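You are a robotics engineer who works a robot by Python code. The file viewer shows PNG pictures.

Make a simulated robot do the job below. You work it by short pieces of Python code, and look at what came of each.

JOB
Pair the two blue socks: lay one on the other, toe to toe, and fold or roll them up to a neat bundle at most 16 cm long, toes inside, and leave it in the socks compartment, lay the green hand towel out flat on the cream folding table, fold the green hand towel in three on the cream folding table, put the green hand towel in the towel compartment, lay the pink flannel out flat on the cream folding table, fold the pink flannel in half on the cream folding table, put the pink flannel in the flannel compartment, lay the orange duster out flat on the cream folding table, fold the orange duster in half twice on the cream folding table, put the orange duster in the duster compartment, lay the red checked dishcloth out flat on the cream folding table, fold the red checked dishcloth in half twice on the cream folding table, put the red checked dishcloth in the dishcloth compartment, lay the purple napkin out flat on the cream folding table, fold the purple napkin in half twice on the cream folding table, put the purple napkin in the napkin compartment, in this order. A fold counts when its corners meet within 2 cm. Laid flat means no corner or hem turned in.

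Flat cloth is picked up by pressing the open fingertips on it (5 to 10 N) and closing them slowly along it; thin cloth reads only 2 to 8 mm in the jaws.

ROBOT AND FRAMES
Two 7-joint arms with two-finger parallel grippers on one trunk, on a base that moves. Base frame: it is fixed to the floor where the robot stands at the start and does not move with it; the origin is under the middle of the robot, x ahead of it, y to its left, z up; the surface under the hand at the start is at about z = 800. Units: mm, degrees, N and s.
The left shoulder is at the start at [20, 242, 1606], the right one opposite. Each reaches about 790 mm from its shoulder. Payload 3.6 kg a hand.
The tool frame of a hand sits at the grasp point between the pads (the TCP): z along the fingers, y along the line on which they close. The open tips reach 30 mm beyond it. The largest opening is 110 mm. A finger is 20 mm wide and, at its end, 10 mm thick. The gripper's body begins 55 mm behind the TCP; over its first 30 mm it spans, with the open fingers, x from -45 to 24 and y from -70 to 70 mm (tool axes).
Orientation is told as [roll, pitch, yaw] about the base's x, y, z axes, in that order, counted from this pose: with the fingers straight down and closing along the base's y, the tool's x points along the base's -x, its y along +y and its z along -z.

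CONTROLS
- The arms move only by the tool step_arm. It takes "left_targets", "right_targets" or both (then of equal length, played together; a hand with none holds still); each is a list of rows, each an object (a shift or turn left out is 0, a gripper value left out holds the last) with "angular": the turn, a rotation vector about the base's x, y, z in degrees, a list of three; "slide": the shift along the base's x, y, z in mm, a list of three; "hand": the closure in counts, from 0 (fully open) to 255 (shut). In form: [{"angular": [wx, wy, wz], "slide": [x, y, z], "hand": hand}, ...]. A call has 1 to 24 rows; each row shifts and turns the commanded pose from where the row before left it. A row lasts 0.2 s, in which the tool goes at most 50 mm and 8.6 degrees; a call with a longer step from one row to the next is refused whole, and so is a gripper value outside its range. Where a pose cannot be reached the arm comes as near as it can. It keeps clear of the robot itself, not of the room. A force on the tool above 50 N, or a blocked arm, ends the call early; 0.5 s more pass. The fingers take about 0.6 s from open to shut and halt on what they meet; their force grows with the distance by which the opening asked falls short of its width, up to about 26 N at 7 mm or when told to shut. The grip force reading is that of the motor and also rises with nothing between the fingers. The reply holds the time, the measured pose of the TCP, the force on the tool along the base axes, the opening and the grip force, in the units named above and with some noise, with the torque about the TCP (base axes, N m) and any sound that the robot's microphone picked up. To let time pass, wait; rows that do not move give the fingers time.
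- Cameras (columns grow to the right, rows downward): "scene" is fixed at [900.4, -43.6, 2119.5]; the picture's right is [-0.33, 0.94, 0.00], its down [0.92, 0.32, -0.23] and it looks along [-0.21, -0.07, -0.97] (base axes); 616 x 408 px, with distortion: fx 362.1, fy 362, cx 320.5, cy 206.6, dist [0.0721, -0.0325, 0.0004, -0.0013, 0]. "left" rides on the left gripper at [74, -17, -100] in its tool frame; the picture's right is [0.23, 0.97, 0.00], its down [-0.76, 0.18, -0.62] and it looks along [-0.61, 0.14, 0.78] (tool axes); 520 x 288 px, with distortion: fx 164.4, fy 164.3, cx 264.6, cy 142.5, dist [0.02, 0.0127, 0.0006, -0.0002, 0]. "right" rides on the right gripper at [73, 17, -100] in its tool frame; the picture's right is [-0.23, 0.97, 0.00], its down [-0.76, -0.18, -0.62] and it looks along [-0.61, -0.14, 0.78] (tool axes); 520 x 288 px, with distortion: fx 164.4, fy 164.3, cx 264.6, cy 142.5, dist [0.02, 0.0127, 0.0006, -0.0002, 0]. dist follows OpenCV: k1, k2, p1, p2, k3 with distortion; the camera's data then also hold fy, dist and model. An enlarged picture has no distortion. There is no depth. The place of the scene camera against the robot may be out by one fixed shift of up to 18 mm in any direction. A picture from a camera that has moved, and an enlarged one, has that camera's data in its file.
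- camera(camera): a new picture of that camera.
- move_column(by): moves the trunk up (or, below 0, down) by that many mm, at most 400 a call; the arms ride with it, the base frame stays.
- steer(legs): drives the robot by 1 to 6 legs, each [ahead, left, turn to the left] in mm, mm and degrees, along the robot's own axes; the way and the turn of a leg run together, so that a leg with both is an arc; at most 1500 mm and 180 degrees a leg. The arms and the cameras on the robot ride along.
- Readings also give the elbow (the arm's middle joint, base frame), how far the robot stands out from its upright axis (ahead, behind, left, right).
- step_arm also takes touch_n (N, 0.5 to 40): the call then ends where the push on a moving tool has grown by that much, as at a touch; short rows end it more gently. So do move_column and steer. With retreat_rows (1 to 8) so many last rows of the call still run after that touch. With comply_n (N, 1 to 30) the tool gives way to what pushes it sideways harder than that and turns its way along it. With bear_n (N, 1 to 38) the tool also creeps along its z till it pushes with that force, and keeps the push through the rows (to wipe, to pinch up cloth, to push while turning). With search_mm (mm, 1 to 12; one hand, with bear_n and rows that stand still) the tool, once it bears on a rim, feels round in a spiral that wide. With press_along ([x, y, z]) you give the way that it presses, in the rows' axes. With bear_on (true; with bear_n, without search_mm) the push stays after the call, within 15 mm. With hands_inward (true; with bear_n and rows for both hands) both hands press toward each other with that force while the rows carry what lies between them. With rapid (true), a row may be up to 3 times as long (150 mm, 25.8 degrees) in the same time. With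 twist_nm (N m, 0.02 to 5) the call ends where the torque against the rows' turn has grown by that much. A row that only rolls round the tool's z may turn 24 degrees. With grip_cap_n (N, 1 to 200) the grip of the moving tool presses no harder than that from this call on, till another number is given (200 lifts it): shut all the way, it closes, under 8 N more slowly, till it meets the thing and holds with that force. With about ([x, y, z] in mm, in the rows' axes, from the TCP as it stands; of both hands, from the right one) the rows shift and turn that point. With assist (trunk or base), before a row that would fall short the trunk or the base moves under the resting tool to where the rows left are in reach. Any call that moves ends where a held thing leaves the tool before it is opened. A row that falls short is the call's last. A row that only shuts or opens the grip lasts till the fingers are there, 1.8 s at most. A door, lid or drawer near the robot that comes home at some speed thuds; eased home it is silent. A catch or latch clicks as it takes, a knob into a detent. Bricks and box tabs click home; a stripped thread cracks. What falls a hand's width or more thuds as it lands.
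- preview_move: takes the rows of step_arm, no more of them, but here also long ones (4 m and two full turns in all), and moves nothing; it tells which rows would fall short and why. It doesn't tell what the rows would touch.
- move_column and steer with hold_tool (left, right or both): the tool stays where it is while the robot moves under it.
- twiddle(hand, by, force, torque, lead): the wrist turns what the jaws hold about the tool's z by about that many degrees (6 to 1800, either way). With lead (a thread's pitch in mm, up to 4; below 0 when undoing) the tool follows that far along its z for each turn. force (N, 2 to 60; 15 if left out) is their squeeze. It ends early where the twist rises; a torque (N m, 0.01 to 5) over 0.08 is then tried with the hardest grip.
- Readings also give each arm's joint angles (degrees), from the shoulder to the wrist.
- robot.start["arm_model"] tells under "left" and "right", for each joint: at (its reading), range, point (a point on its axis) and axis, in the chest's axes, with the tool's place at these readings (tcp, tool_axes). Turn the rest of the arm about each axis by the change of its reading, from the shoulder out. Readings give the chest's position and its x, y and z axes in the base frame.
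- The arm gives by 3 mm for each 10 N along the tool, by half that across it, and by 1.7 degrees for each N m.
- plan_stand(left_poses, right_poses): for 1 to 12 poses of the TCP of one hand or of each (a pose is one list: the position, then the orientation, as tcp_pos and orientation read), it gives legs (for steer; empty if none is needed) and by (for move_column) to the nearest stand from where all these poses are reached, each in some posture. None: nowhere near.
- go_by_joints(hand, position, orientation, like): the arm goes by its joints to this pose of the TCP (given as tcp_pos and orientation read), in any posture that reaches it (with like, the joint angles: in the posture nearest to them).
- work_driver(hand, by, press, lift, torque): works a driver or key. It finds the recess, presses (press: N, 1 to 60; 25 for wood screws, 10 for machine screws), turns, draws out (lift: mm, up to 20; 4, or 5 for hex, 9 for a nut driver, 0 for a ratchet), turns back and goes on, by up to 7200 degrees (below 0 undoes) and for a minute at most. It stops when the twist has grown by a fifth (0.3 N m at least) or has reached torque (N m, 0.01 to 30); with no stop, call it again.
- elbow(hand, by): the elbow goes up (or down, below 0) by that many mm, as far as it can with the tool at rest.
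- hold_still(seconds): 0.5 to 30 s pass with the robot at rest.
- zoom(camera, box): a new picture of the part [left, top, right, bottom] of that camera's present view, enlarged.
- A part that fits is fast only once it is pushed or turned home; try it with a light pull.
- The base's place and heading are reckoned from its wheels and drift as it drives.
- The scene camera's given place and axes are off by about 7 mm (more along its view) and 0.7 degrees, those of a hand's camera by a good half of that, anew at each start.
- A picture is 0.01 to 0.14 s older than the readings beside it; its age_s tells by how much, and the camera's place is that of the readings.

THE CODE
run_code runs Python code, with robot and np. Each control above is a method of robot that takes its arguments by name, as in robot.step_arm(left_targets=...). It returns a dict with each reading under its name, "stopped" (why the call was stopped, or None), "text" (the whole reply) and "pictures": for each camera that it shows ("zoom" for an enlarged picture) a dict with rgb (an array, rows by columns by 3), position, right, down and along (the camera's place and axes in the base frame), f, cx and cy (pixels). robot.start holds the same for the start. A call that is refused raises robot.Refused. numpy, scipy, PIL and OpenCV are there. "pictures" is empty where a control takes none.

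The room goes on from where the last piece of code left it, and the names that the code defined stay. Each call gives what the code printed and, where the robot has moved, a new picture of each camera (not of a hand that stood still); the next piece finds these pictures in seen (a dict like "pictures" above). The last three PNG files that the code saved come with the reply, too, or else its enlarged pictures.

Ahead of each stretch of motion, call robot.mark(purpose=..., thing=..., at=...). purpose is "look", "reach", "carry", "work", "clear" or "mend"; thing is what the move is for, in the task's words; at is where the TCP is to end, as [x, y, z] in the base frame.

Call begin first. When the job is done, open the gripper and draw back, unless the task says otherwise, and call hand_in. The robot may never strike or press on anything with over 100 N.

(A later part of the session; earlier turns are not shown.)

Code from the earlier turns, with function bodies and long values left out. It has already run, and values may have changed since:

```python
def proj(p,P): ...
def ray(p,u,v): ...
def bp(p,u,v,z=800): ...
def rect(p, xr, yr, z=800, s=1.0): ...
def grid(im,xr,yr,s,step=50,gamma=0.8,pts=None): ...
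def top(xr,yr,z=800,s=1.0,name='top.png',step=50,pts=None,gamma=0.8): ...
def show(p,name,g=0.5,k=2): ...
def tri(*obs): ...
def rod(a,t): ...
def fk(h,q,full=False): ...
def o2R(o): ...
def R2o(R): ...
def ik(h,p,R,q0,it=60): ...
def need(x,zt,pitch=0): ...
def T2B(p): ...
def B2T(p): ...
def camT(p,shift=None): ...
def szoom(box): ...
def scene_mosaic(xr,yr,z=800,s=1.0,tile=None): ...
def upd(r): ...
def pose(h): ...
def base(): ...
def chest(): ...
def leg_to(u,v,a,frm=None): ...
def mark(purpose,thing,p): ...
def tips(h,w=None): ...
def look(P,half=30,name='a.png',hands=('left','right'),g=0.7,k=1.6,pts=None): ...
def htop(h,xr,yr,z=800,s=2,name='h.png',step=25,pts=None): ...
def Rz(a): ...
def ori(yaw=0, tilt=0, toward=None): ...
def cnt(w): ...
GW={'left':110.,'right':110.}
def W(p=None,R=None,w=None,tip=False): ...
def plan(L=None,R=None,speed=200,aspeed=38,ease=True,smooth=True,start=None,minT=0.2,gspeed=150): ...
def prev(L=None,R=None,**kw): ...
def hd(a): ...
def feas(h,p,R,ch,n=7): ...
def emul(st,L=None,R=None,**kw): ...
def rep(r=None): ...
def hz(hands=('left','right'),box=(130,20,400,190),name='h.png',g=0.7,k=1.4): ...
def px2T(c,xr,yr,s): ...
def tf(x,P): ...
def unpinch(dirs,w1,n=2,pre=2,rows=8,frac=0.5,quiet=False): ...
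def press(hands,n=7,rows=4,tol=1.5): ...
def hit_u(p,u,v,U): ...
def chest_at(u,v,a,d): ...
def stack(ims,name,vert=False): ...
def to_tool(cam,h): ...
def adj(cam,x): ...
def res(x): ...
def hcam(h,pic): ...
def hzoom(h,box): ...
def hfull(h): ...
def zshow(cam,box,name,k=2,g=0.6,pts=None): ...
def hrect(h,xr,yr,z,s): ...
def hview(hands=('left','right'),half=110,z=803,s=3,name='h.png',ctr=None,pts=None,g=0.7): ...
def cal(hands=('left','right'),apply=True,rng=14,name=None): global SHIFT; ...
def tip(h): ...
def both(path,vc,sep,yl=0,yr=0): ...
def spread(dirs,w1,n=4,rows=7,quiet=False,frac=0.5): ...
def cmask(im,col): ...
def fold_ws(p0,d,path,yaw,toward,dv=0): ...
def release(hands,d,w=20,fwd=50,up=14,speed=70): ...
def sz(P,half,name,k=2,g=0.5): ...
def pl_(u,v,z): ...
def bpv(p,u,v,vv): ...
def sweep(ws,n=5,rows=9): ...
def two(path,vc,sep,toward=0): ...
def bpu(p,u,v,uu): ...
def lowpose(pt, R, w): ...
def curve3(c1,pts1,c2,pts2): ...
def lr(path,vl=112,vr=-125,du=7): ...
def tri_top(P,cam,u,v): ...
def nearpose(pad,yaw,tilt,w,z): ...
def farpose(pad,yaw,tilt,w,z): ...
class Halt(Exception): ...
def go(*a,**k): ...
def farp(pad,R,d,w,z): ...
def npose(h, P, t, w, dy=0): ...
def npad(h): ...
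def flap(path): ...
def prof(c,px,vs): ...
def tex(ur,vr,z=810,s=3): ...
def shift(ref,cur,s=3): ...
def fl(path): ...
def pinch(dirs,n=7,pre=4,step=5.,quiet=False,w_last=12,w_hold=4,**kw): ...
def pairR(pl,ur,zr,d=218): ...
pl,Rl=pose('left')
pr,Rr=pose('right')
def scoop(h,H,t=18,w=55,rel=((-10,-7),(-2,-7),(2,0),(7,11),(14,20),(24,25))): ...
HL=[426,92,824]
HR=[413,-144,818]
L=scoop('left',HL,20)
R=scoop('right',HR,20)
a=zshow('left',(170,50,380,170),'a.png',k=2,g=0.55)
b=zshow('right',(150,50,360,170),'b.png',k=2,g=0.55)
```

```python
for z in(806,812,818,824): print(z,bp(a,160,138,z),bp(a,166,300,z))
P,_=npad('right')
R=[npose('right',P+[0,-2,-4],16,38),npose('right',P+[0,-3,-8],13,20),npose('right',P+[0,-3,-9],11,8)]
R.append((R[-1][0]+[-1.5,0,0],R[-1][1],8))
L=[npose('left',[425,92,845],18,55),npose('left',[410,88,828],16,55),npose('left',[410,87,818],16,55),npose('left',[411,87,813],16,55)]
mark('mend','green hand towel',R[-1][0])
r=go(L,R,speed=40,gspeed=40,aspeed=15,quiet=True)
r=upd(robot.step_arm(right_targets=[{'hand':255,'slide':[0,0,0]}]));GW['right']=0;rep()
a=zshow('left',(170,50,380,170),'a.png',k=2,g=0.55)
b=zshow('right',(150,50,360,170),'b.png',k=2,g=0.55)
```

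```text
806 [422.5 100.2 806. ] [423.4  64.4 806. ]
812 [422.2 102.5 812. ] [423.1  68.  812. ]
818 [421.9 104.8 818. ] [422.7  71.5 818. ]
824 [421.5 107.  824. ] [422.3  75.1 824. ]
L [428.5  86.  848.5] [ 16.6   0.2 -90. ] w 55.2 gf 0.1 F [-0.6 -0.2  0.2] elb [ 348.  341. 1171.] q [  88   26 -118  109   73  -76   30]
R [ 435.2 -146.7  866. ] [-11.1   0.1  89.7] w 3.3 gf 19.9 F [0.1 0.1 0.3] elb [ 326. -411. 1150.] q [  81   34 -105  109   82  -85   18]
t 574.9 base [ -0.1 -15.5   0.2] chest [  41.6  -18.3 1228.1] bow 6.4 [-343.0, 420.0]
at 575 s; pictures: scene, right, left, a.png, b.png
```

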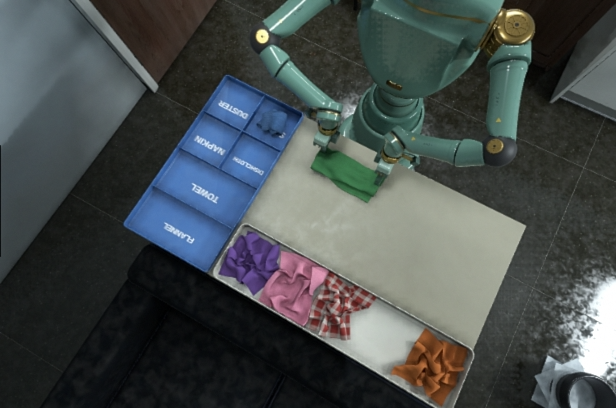

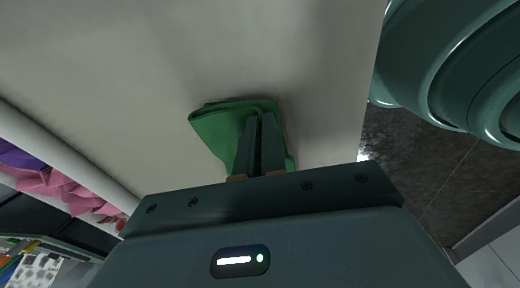

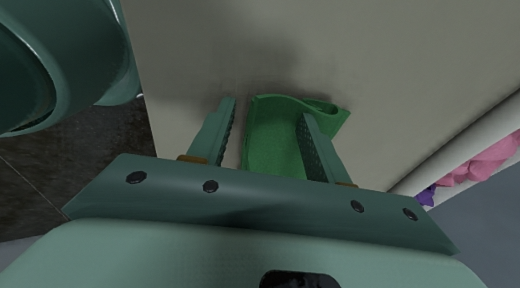

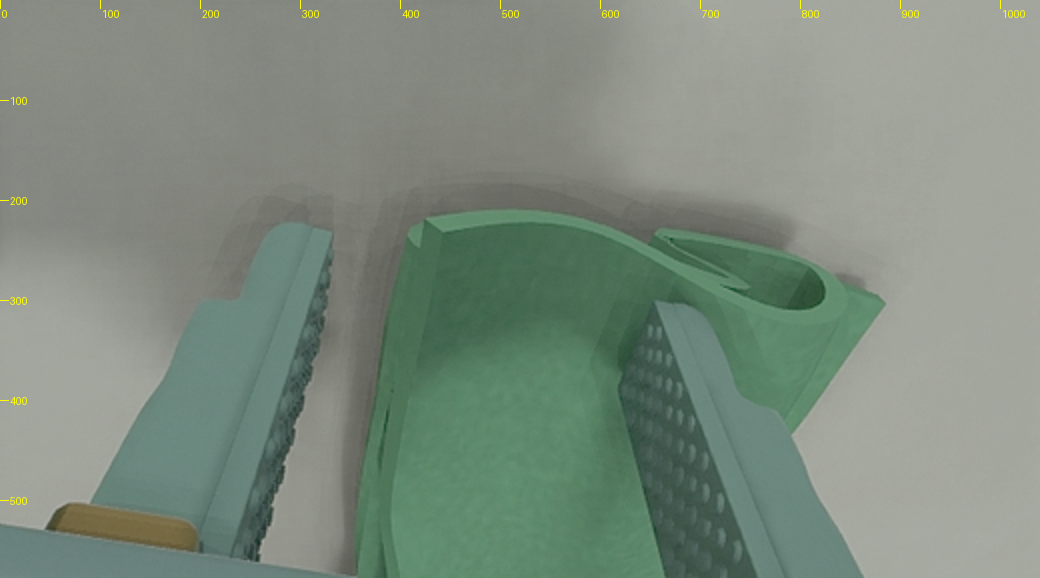

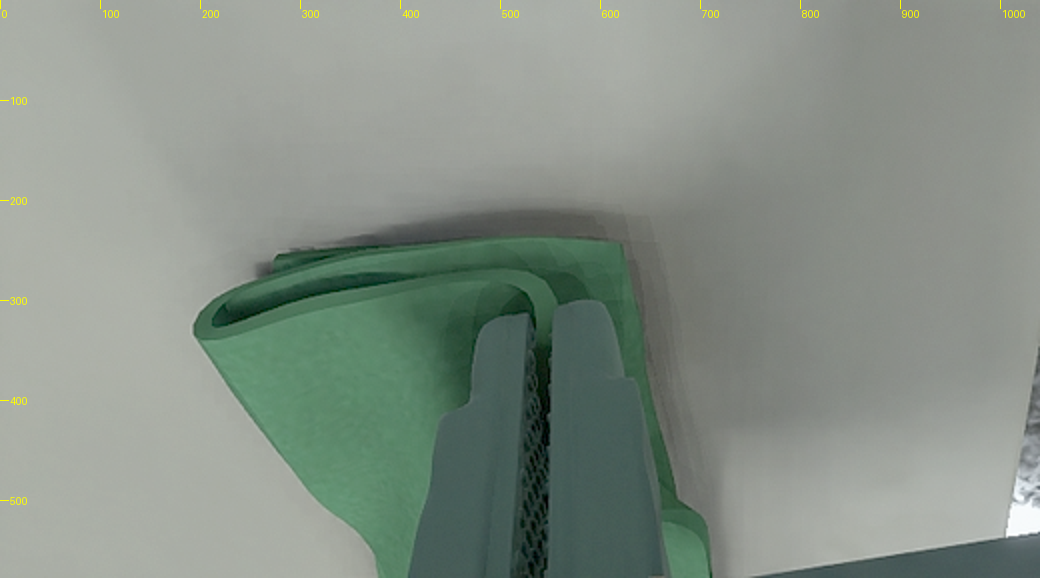

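```python
HL=[425,87,814]
L=scoop('left',HL,18,50,rel=((-7,-6),(1,-6),(6,-2),(10,7),(16,16),(26,22)))
mark('mend','green hand towel',L[-1][0])
r=go(L,None,speed=24)
a=zshow('left',(170,50,380,170),'a.png',k=2,g=0.55)
```

```text
L [464.9  87.  872.4] [ 17.6   0.  -90. ] w 50.2 gf 0.0 F [-0.6 -0.3 -0.6] elb [ 352.  337. 1191.] q [  92   26 -117  106   78  -74   23]
R [ 434.8 -146.4  865.4] [-11.1   0.1  89.7] w 3.3 gf 19.9 F [-0.4  0.5 -0.8] elb [ 325. -412. 1147.] q [  81   34 -104  109   82  -85   18]
t 577.8 base [ -0.1 -15.5   0.2] chest [  40.3  -17.5 1229.4] bow 6.5 [-343.0, 420.0]
at 578 s; pictures: scene, left, a.png
```

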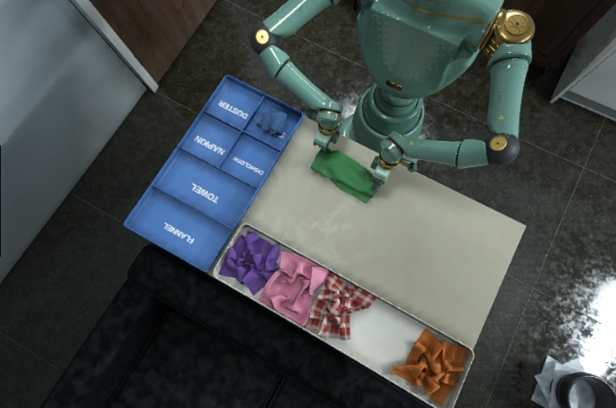

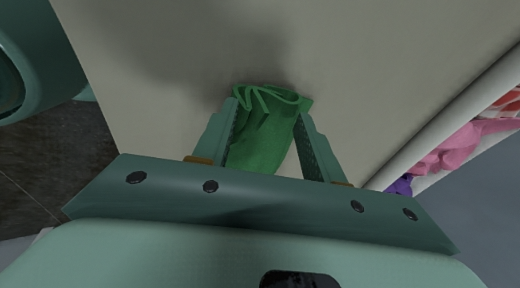

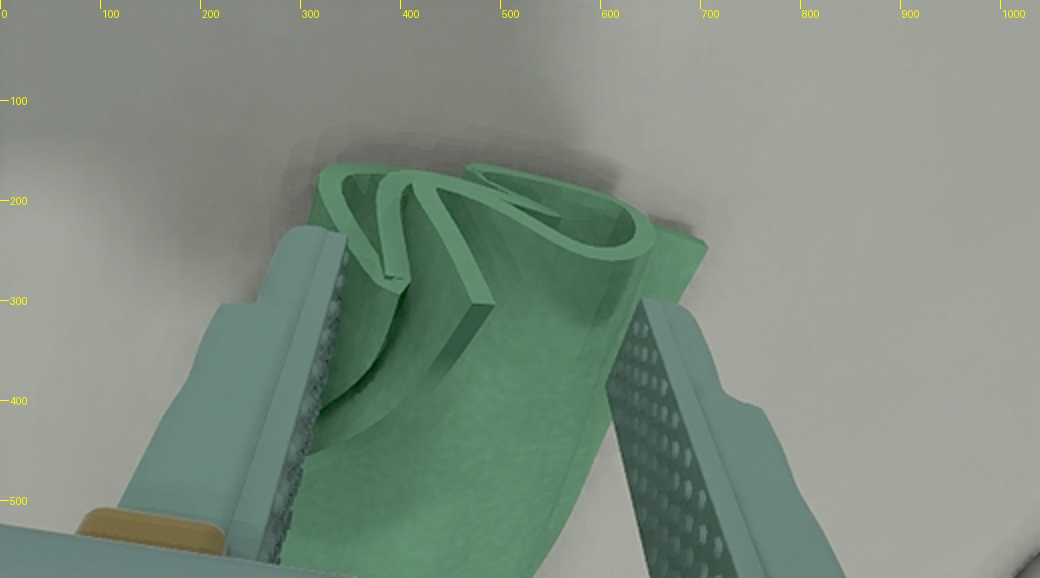

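```python
P,_=npad('left');print(P)
L=[npose('left',P+d,18,50) for d in([2,0,8],[7,0,14],[13,0,16])]
mark('mend','green hand towel',L[-1][0])
r=go(L,None,speed=24)
a=zshow('left',(170,50,380,170),'a.png',k=2,g=0.55)
```

```text
[450.   87.  836.2]
L [478.6  87.  888.3] [ 18.    0.1 -90. ] w 50.2 gf 0.0 F [ 0.1  0.7 -0.4] elb [ 353.  336. 1201.] q [  94   26 -116  104   81  -74   21]
R [ 434.7 -146.5  865.4] [-11.1   0.1  89.7] w 3.3 gf 20.2 F [-0.2 -0.  -0.2] elb [ 325. -412. 1147.] q [  81   34 -104  109   82  -85   18]
t 579.2 base [ -0.1 -15.5   0.2] chest [  40.3  -17.5 1229.4] bow 6.5 [-343.0, 420.0]
at 580 s; pictures: scene, left, a.png
```

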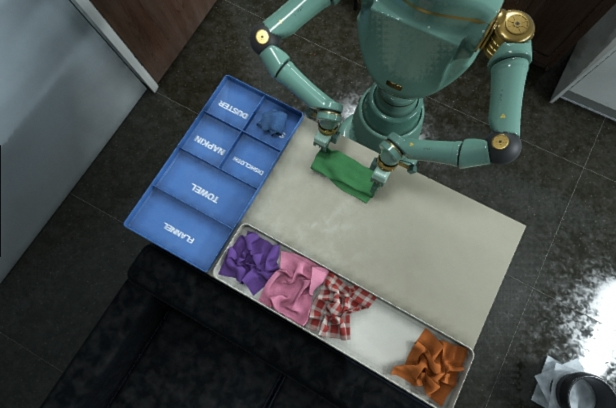

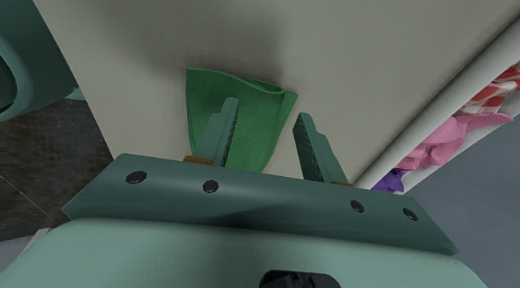

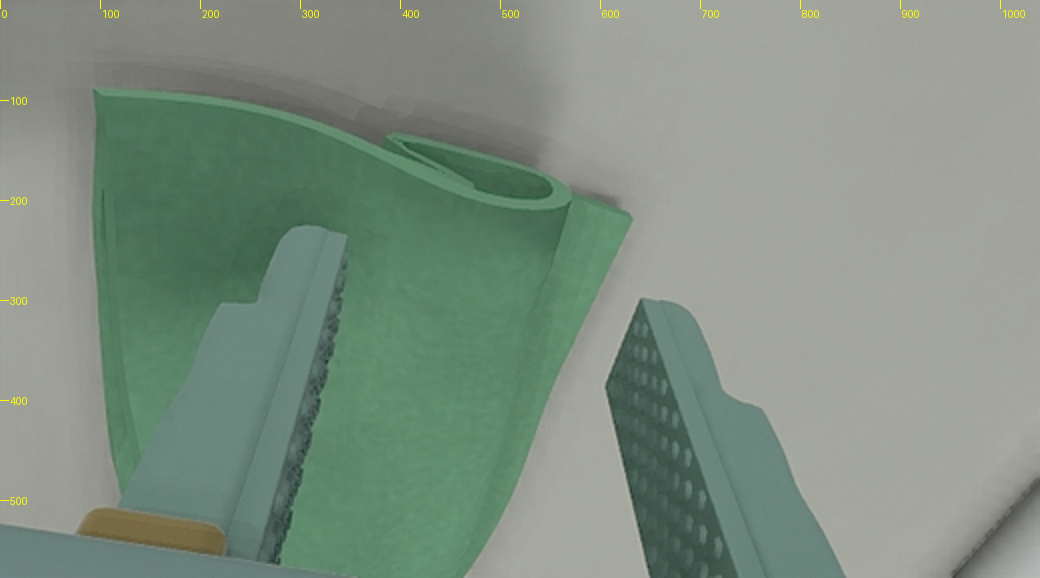

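```python
a0=a
L=[npose('left',[425,96,848],18,50),npose('left',[412,100,826],18,50),npose('left',[412,100,814],18,50)]
mark('mend','green hand towel',L[-1][0])
r=go(L,None,speed=60)
a=zshow('left',(190,70,330,150),'a.png',k=2,g=0.5)
```

```text
L [426.5 101.  850.4] [ 18.    0.2 -90. ] w 50.2 gf 0.1 F [-0.5 -0.4  0.3] elb [ 340.  354. 1173.] q [  89   29 -119  112   70  -76   31]
R [ 434.8 -146.4  865.5] [-11.1   0.1  89.7] w 3.3 gf 20.0 F [-0.3 -0.   0.1] elb [ 325. -412. 1147.] q [  81   34 -104  109   82  -85   18]
t 581.8 base [ -0.1 -15.5   0.2] chest [  40.3  -17.5 1229.4] bow 6.5 [-343.0, 420.0]
at 582 s; pictures: scene, left, a.png
```

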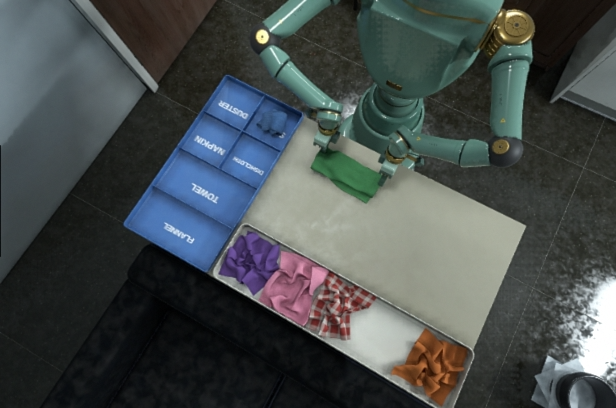

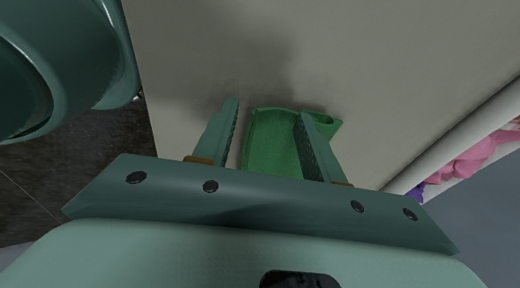

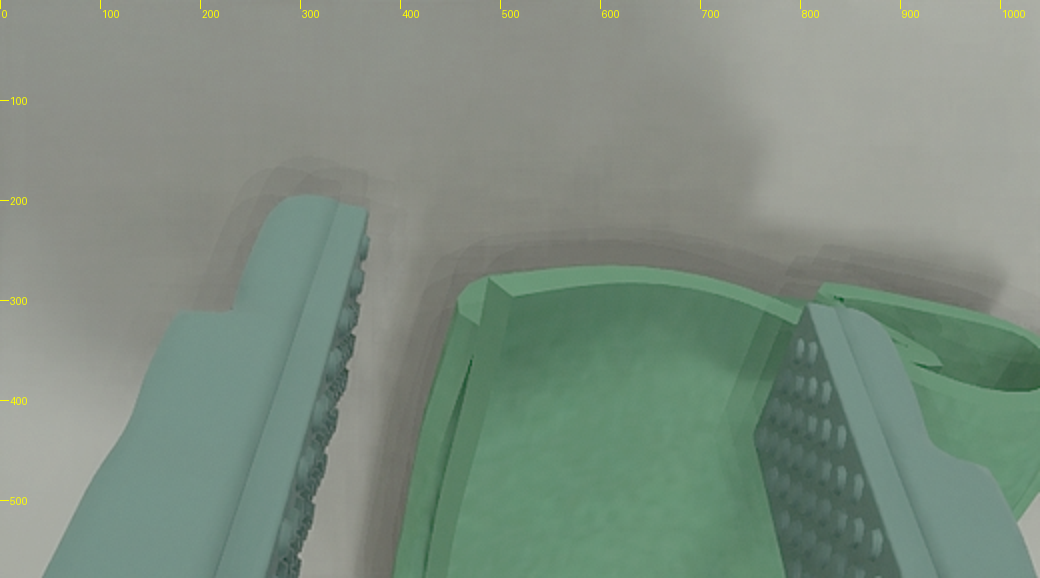

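```python
print(tri((a,502,287),(a0,99,93)))
print(npad('left'))
for z in(806,812,818): print(z,bp(a,458,302,z))
```

```text
(array([424.9, 108.6, 825.4]), array([1.1, 1.1]))
(array([411.9, 101.2, 814.1]), array([459.6, 101.1, 829.6]))
806 [427.7  96.5 806. ]
812 [425.5  99.9 812. ]
818 [423.3 103.3 818. ]
at 582 s; pictures: none, as the robot has not moved
```

```python
L=[npose('left',P,18,50) for P in([416,99,819],[429,98,819.5],[435,98,824],[442,98,831],[449,98,835])]
mark('mend','green hand towel',L[-1][0])
r=go(L,None,speed=24)
a=zshow('left',(170,50,380,170),'a.png',k=2,g=0.55)
```

```text
L [462.5  97.2 871. ] [ 18.2  -0.4 -90.1] w 50.2 gf 0.1 F [1.2 0.9 0. ] elb [ 347.  348. 1187.] q [  91   28 -117  107   76  -74   23]
R [ 434.7 -146.5  865.4] [-11.1   0.1  89.7] w 3.3 gf 19.8 F [-0.7  0.1  0.4] elb [ 325. -412. 1147.] q [  81   34 -104  109   82  -85   18]
t 584.3 base [ -0.1 -15.5   0.2] chest [  40.2  -17.6 1229.4] bow 6.5 [-343.0, 420.0]
at 584 s; pictures: scene, left, a.png
```

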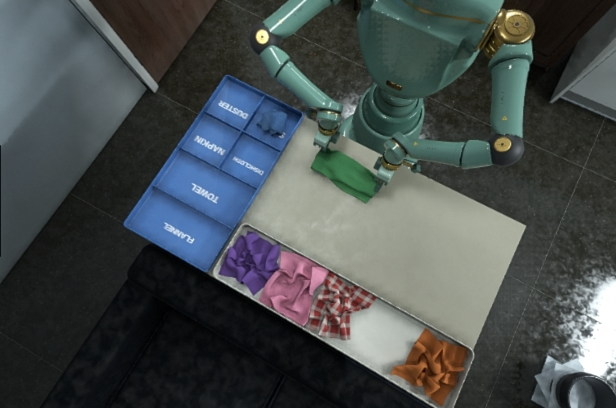

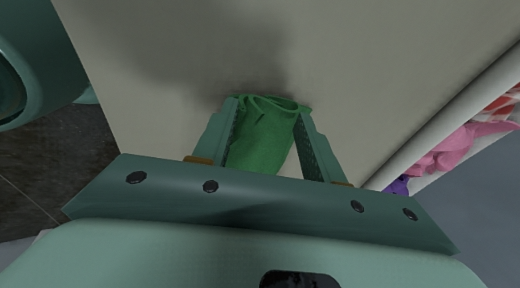

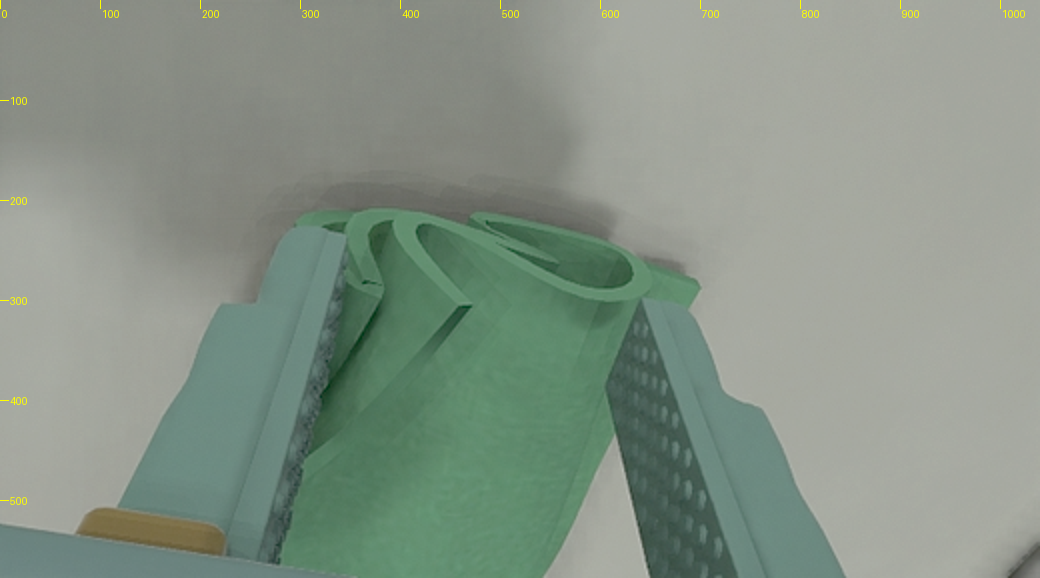

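```python
P,_=npad('left');print(P)
a0=a
L=[npose('left',P+d,18,46) for d in([1,1,3],[5,2,6.5])]
mark('mend','green hand towel',L[-1][0])
r=go(L,None,speed=20,gspeed=20)
a=zshow('left',(170,50,380,170),'a.png',k=2,g=0.55)
```

```text
[448.   96.9 834.7]
L [467.1  98.7 877.8] [ 18.1   0.2 -89.9] w 46.1 gf 0.0 F [-0.8 -0.3 -0.3] elb [ 347.  346. 1191.] q [  92   28 -117  107   78  -74   22]
R [ 434.7 -146.4  865.4] [-11.1   0.1  89.7] w 3.3 gf 20.3 F [-0.5  0.   0.2] elb [ 325. -412. 1147.] q [  81   34 -104  109   82  -85   18]
t 585.5 base [ -0.1 -15.5   0.2] chest [  40.2  -17.5 1229.4] bow 6.5 [-343.0, 420.0]
at 586 s; pictures: scene, left, a.png
```

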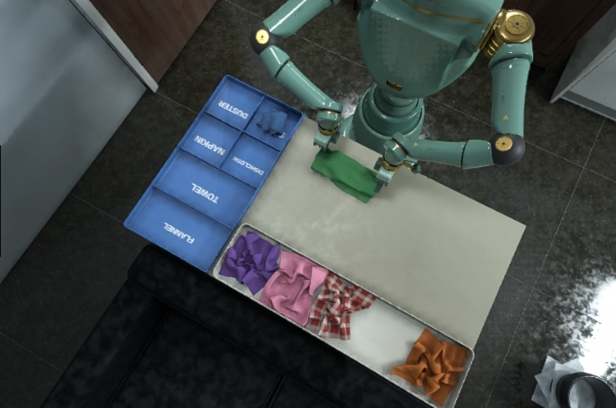

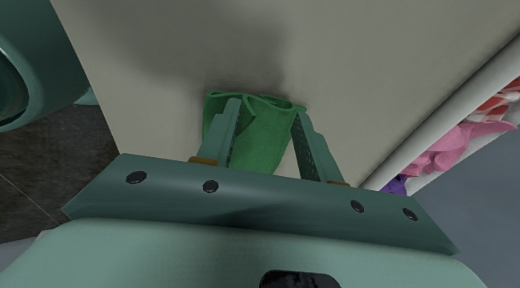

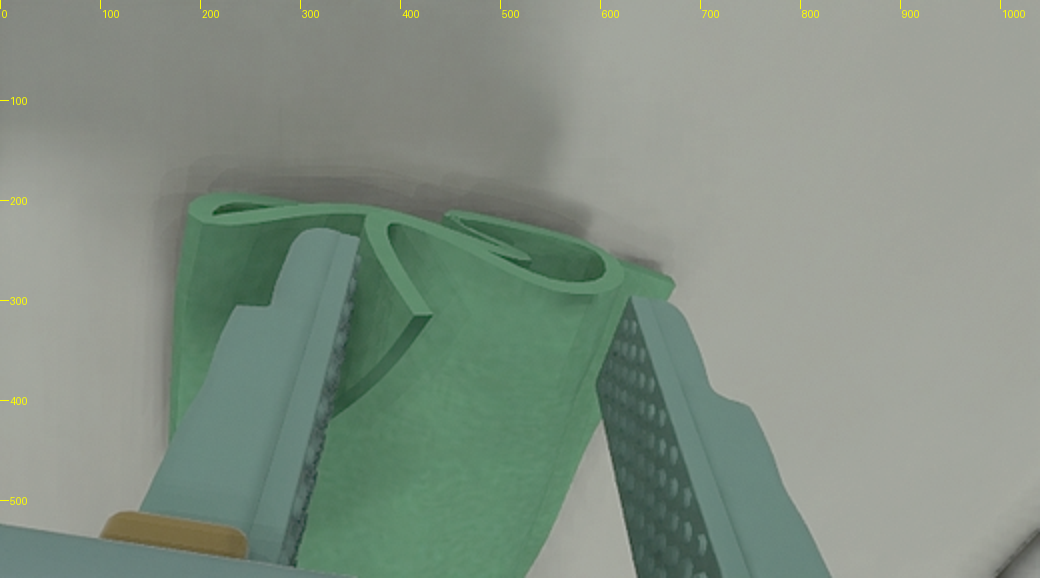

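```python
P,_=npad('left');print(P)
L=[npose('left',P+[1,-2,-5],13,40),npose('left',P+[2,-4,-10],9,30),npose('left',P+[3,-5,-11],8,18),npose('left',P+[4,-5,-11],8,8)]
mark('mend','green hand towel',L[-1][0])
r=go(L,None,speed=30,gspeed=35,aspeed=15,quiet=True)
r=upd(robot.step_arm(left_targets=[{'hand':255,'slide':[0,0,0]}]));GW['left']=0;rep()
a=zshow('left',(170,50,380,170),'a.png',k=2,g=0.55)
im=top((360,590),(-200,160),z=806,s=3,name='top.png',step=20,gamma=0.6)
```

```text
[454.5  98.8 842.1]
L [458.4  94.1 861.4] [  7.7   0.2 -90. ] w 2.1 gf 20.8 F [ 0.1  0.8 -0.4] elb [ 349.  335. 1188.] q [  91   25 -117  100   91  -72   12]
R [ 434.7 -146.4  865.4] [-11.1   0.1  89.7] w 3.3 gf 19.9 F [ 0.5 -0.  -0.1] elb [ 326. -409. 1146.] q [  81   34 -105  109   82  -85   18]
t 588.4 base [ -0.1 -15.5   0.2] chest [  42.1  -18.3 1230.7] bow 6.4 [-343.0, 420.0]
at 588 s; pictures: scene, left, a.png, top.png
```

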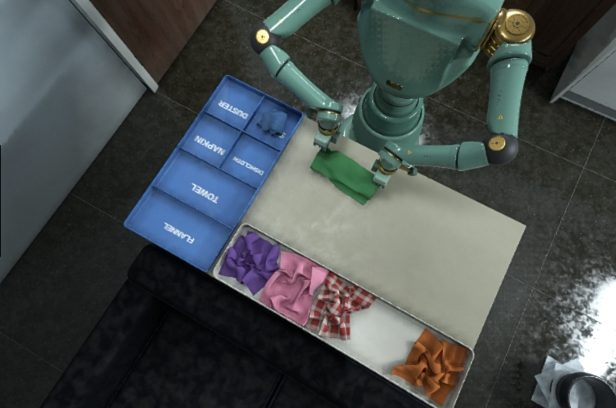

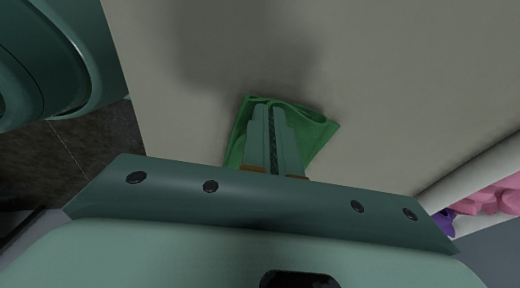

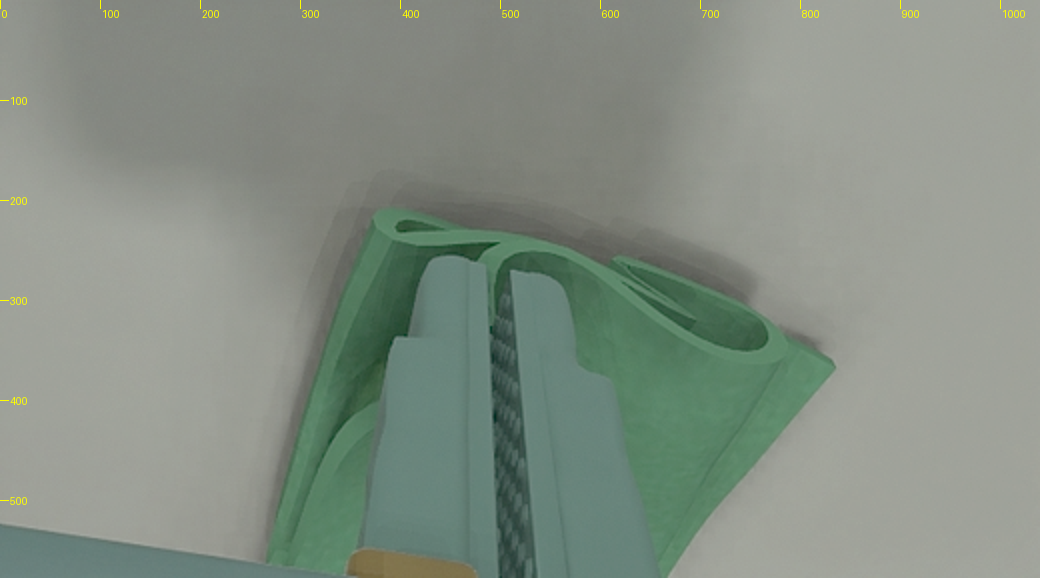

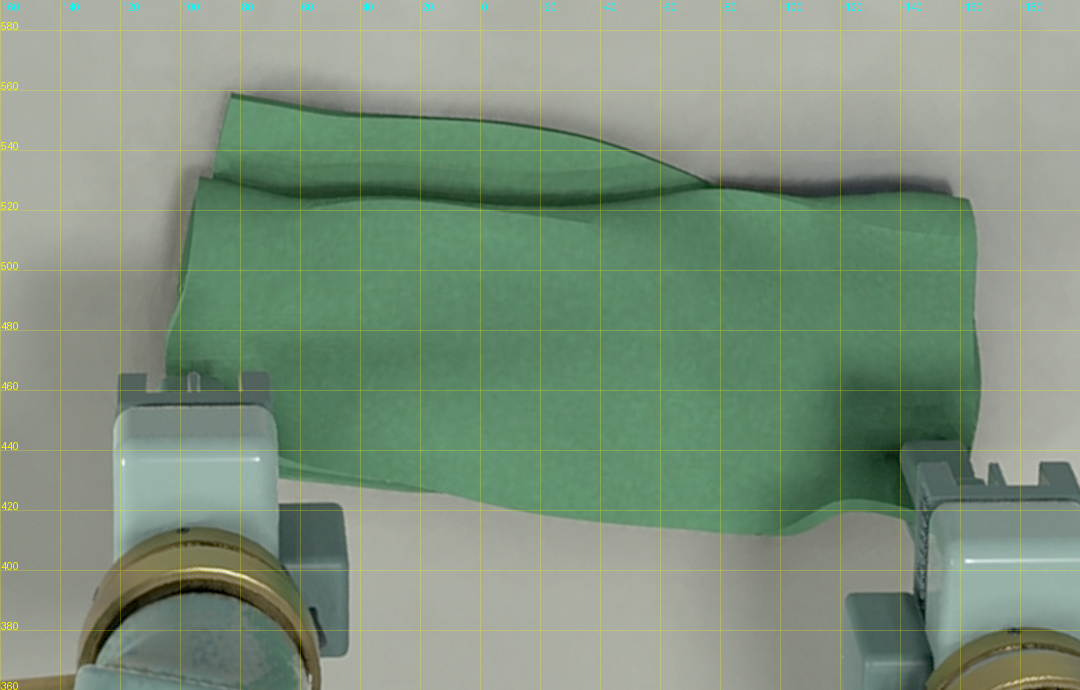

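```python
UN={'left':0,'right':0};vl,vr=97,-157
L,R=flap([(458,868,10,95,-150,),(480,915,10,96,-154),(475,960,10,vl,vr),(452,1005,12,vl,vr),(445,1060,16,vl,vr),(457,1110,22,vl,vr),(462,1134,24,vl,vr),(406,1090,16,vl,vr),(362,1047,7,vl,vr)])
print(prev(L,R,speed=130))
mark('mend','green hand towel',L[-1][0])
r=go(L,R,speed=[80,130,130,130,130,130,90,110,110])
a=zshow('left',(170,20,410,155),'a.png',k=2,g=0.6)
b=zshow('right',(110,20,350,155),'b.png',k=2,g=0.6)
im=top((330,590),(-200,160),z=804,s=3,name='top.png',step=20)
```

```text
(18, 'every row is in reach')
L [ 358.4   97.5 1076.3] [  6.8  -0.4 -90.1] w 2.1 gf 20.7 F [ 0.9 -0.6  0.6] elb [ 309.  375. 1341.] q [ 123   34 -110  131  123  -87   28]
R [ 357.3 -156.9 1076.7] [-7.3  0.1 90.1] w 3.3 gf 20.0 F [-0.3  0.2 -0.4] elb [ 303. -443. 1296.] q [ 113   41 -100  133  124 -100   32]
t 593.1 base [ -0.1 -15.5   0.2] chest [  42.1  -18.1 1230.7] bow 6.4 [-343.0, 420.0]
at 594 s; pictures: scene, right, left, a.png, b.png, top.png
```

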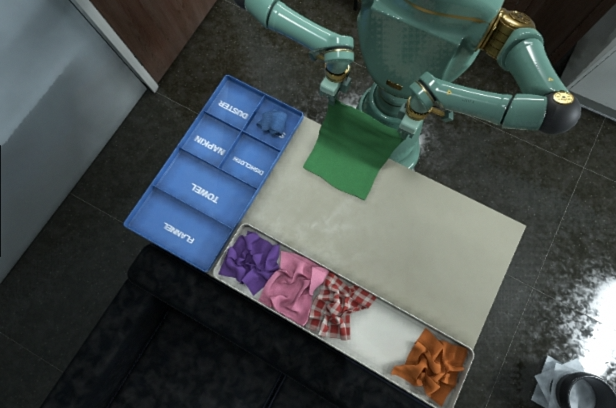

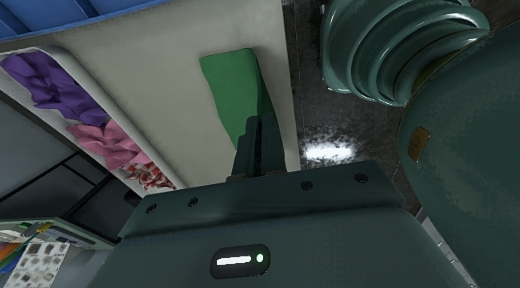

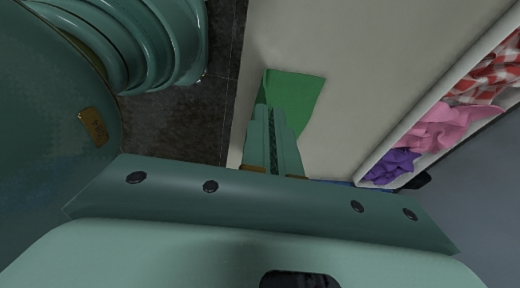

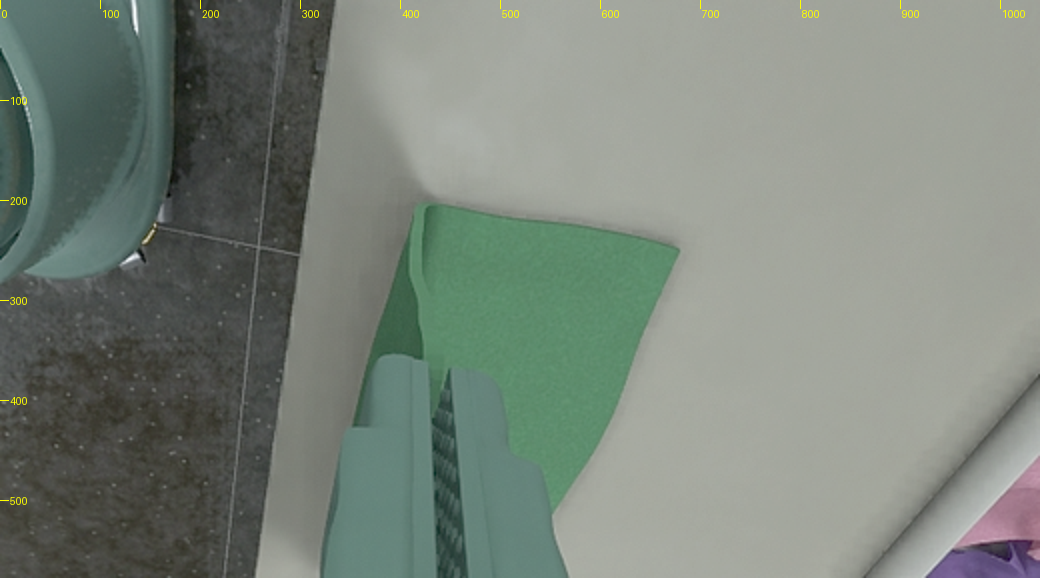

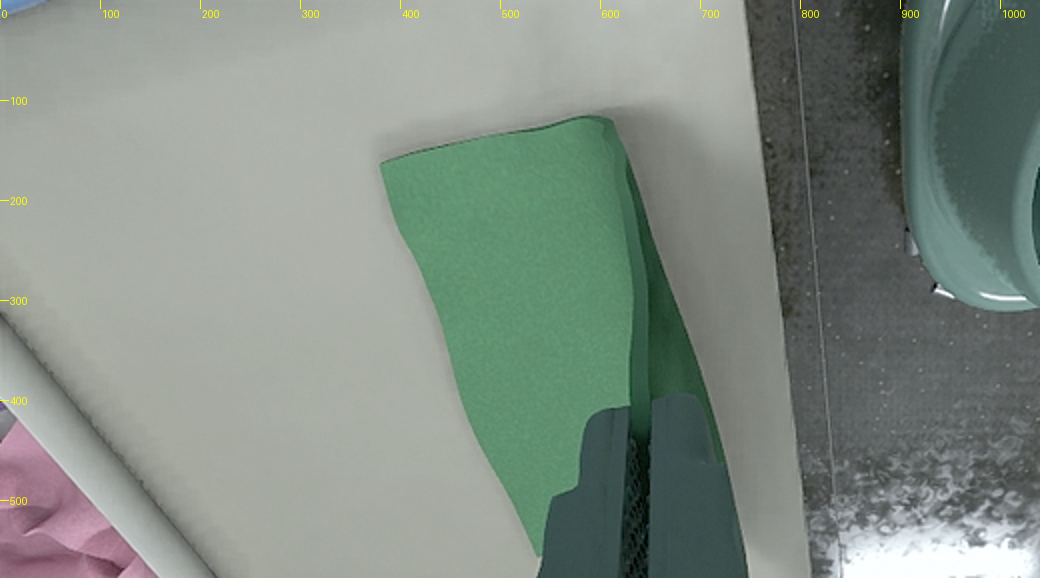

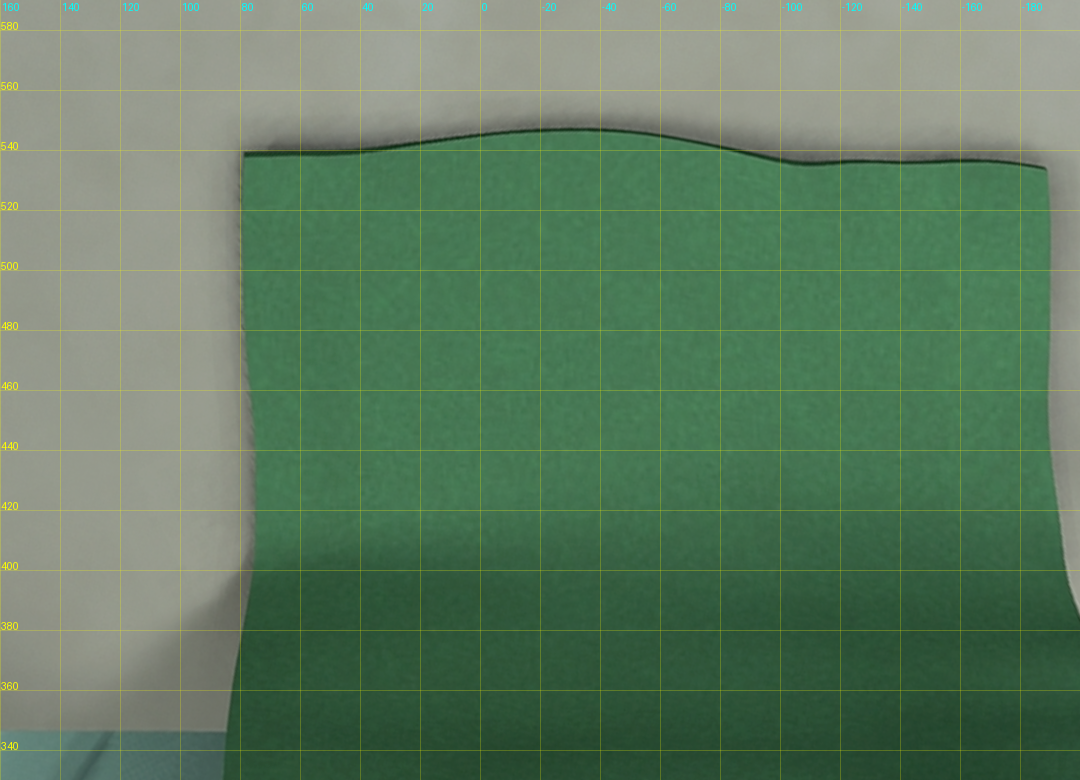

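```python
UN={'left':425,'right':420};vl,vr=73,-183
L,R=flap([(-45,1038,6,vl+8,vr+8),(-32,1033,5,vl,vr)])
mark('mend','green hand towel',L[-1][0])
r=go(L,R,speed=70)
a=zshow('left',(190,20,370,121),'a.png',k=2,g=0.6)
b=zshow('right',(150,20,330,121),'b.png',k=2,g=0.6)
```

```text
L [ 389.5   72.5 1062.5] [  5.4   0.2 -90.1] w 2.1 gf 20.6 F [-0.9 -0.9 -0.4] elb [ 328.  345. 1331.] q [ 119   28 -110  121  123  -87   24]
R [ 386.5 -183.3 1063. ] [-4.8  0.  90. ] w 3.3 gf 20.0 F [-0.6  1.  -0.8] elb [ 294. -462. 1277.] q [ 110   46 -100  127  124 -100   22]
t 595.1 base [ -0.1 -15.5   0.2] chest [  42.1  -18.2 1230.7] bow 6.4 [-343.0, 420.0]
at 595 s; pictures: scene, right, left, a.png, b.png
```

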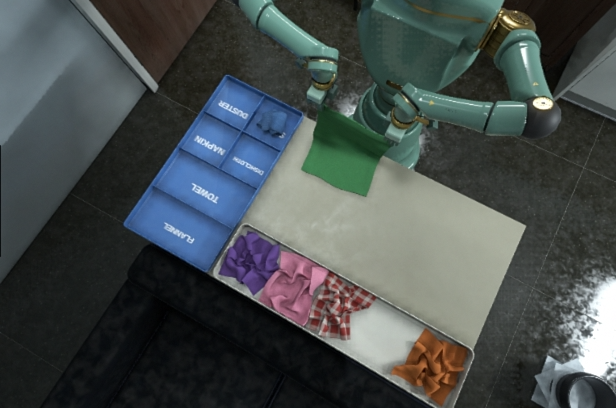

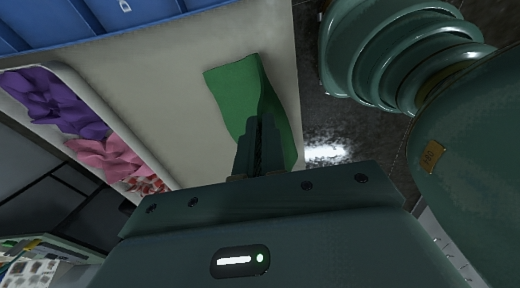

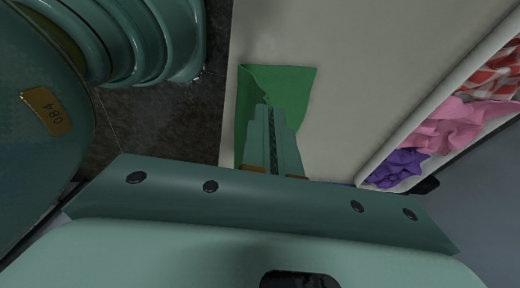

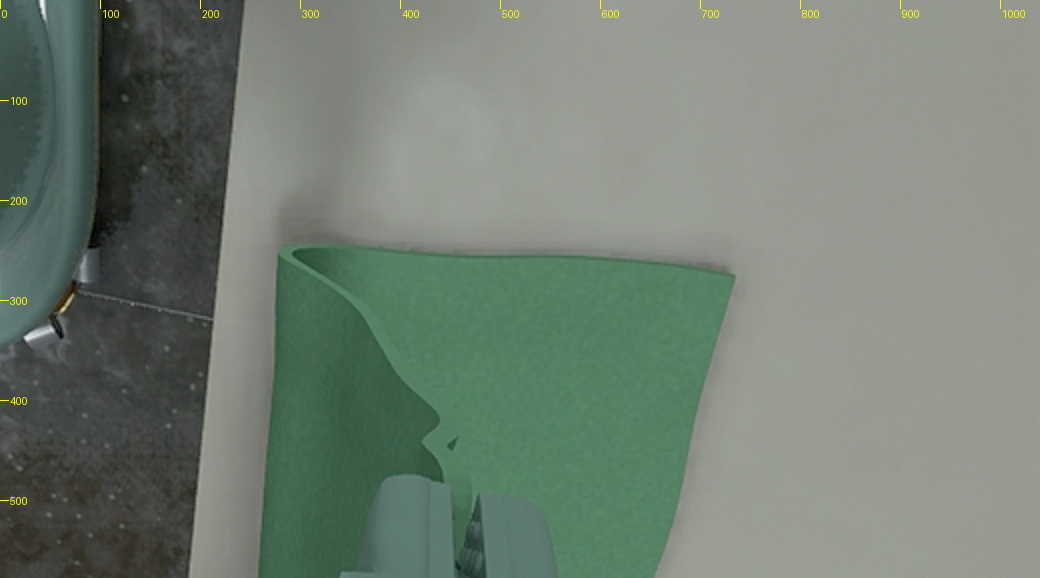

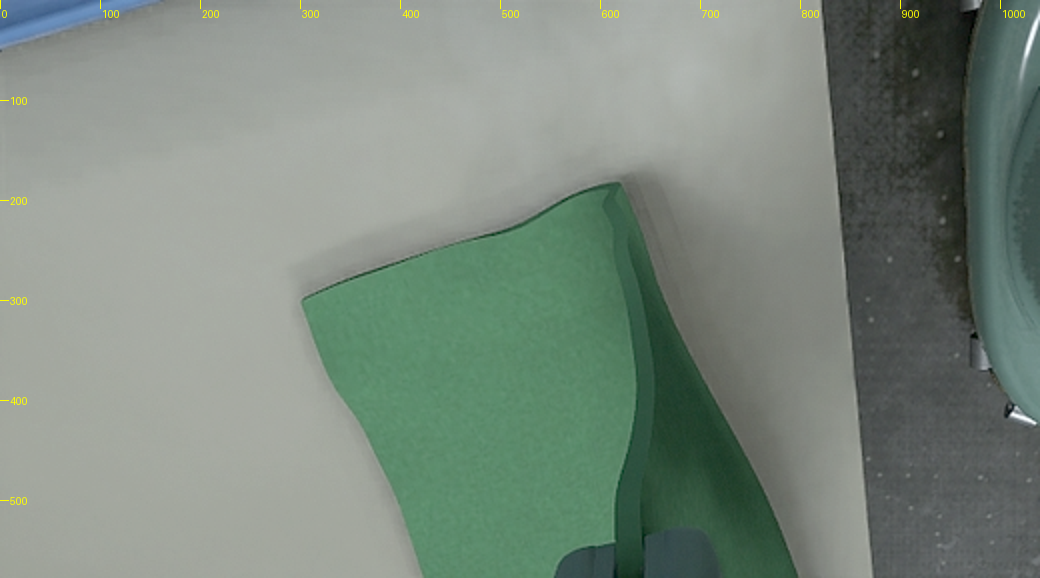

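```python
print('L B',bp(a,735,276,804.5),'foot',bp(a,279,255,812))
print('R B',bp(b,302,300,804.5),'foot',bp(b,621,183,812),bp(b,621,183,825))
print(tip('left'),tip('right'))
im=top((330,590),(-220,140),z=804,s=3,name='top.png',step=20)
b=zshow('right',(220,95,300,140),'b.png',k=2,g=0.5)
a=zshow('left',(230,85,310,130),'a.png',k=2,g=0.5)
```

```text
L B [523.8  75.8 804.5] foot [363.4  52.4 812. ]
R B [ 541.7 -192.5  804.5] foot [ 412.9 -206.2  812. ] [ 410.9 -208.3  825. ]
[ 392.4   72.6 1032.6] [ 389.  -183.3 1033.1]
at 595 s; pictures: top.png, b.png, a.png
```

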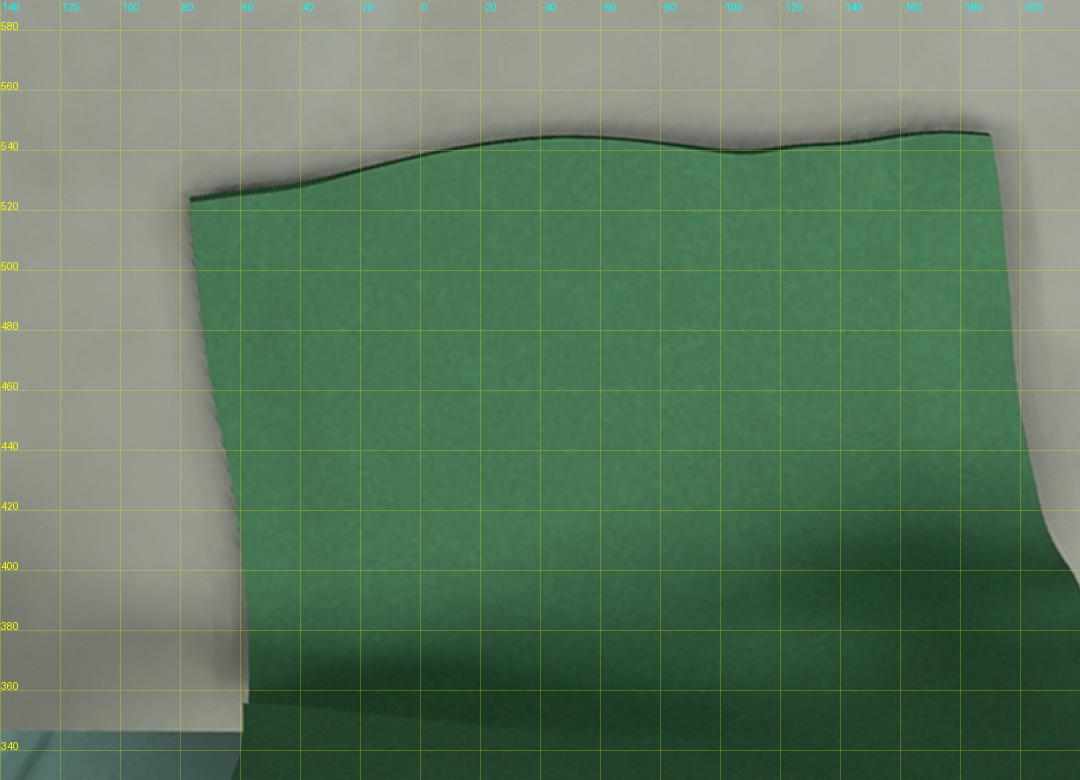

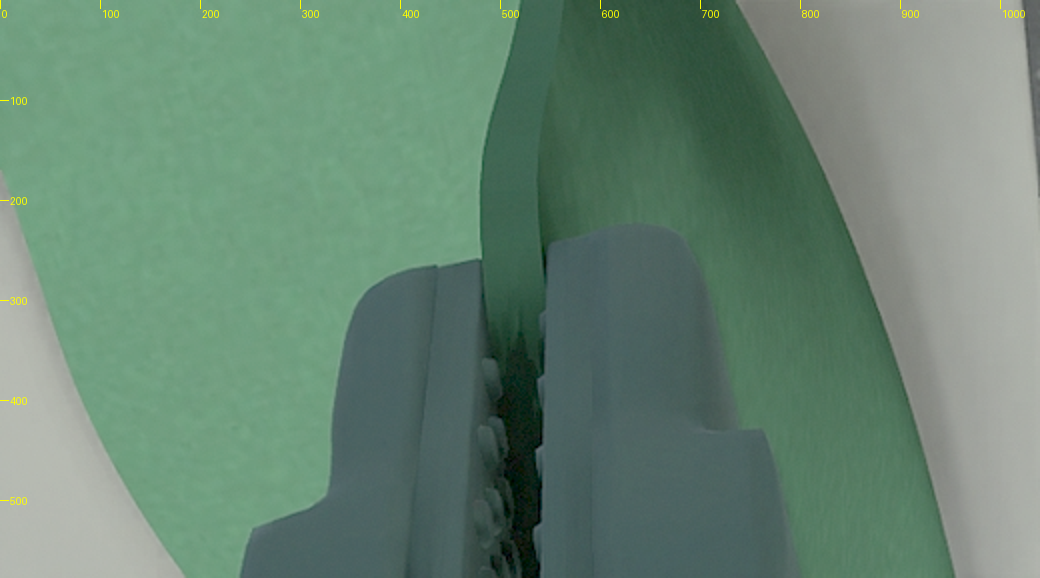

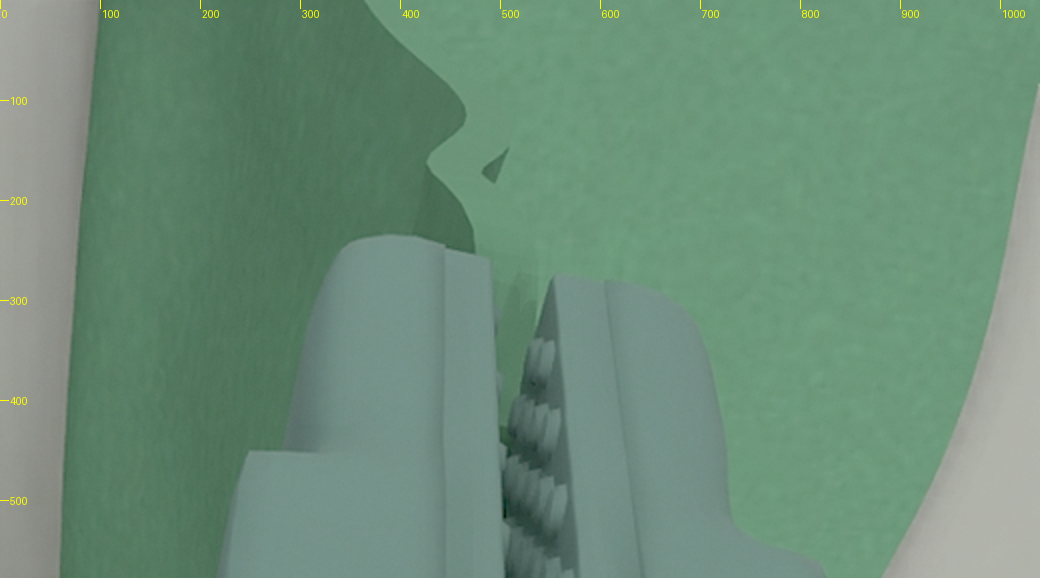

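```python
import inspect
print(tips('left'),tips('right'))
print(tip('left'),tip('right'),base(),chest())
```

```text
[[[ 391.3   62.6 1032.5]
  [ 391.3   82.6 1032.6]
  [ 381.4   82.6 1031.6]
  [ 381.3   62.6 1031.6]]

 [[ 393.4   62.6 1032.7]
  [ 393.4   82.6 1032.8]
  [ 403.4   82.6 1033.7]
  [ 403.3   62.6 1033.6]]] [[[ 390.6 -173.3 1033.2]
  [ 390.6 -193.3 1033.2]
  [ 400.6 -193.3 1034.1]
  [ 400.6 -173.3 1034.1]]

 [[ 387.3 -173.3 1033. ]
  [ 387.3 -193.3 1033. ]
  [ 377.4 -193.3 1032.1]
  [ 377.4 -173.3 1032.1]]]
[ 392.4   72.6 1032.6] [ 389.  -183.3 1033.1] [ -0.1 -15.5   0.2] (array([  42.1,  -18.2, 1230.7]), array([[ 1. , -0. ,  0.1],
       [ 0. ,  1. ,  0. ],
       [-0.1,  0. ,  1. ]]))
at 595 s; pictures: none, as the robot has not moved
```

```python
c=top((330,700),(-280,200),804,2.0,'top.png')
cl=zshow('left',[0,0,520,288],'l.png',2)
cr=zshow('right',[0,0,520,288],'r.png',2)
```

```text
at 595 s; pictures: top.png, l.png, r.png
```

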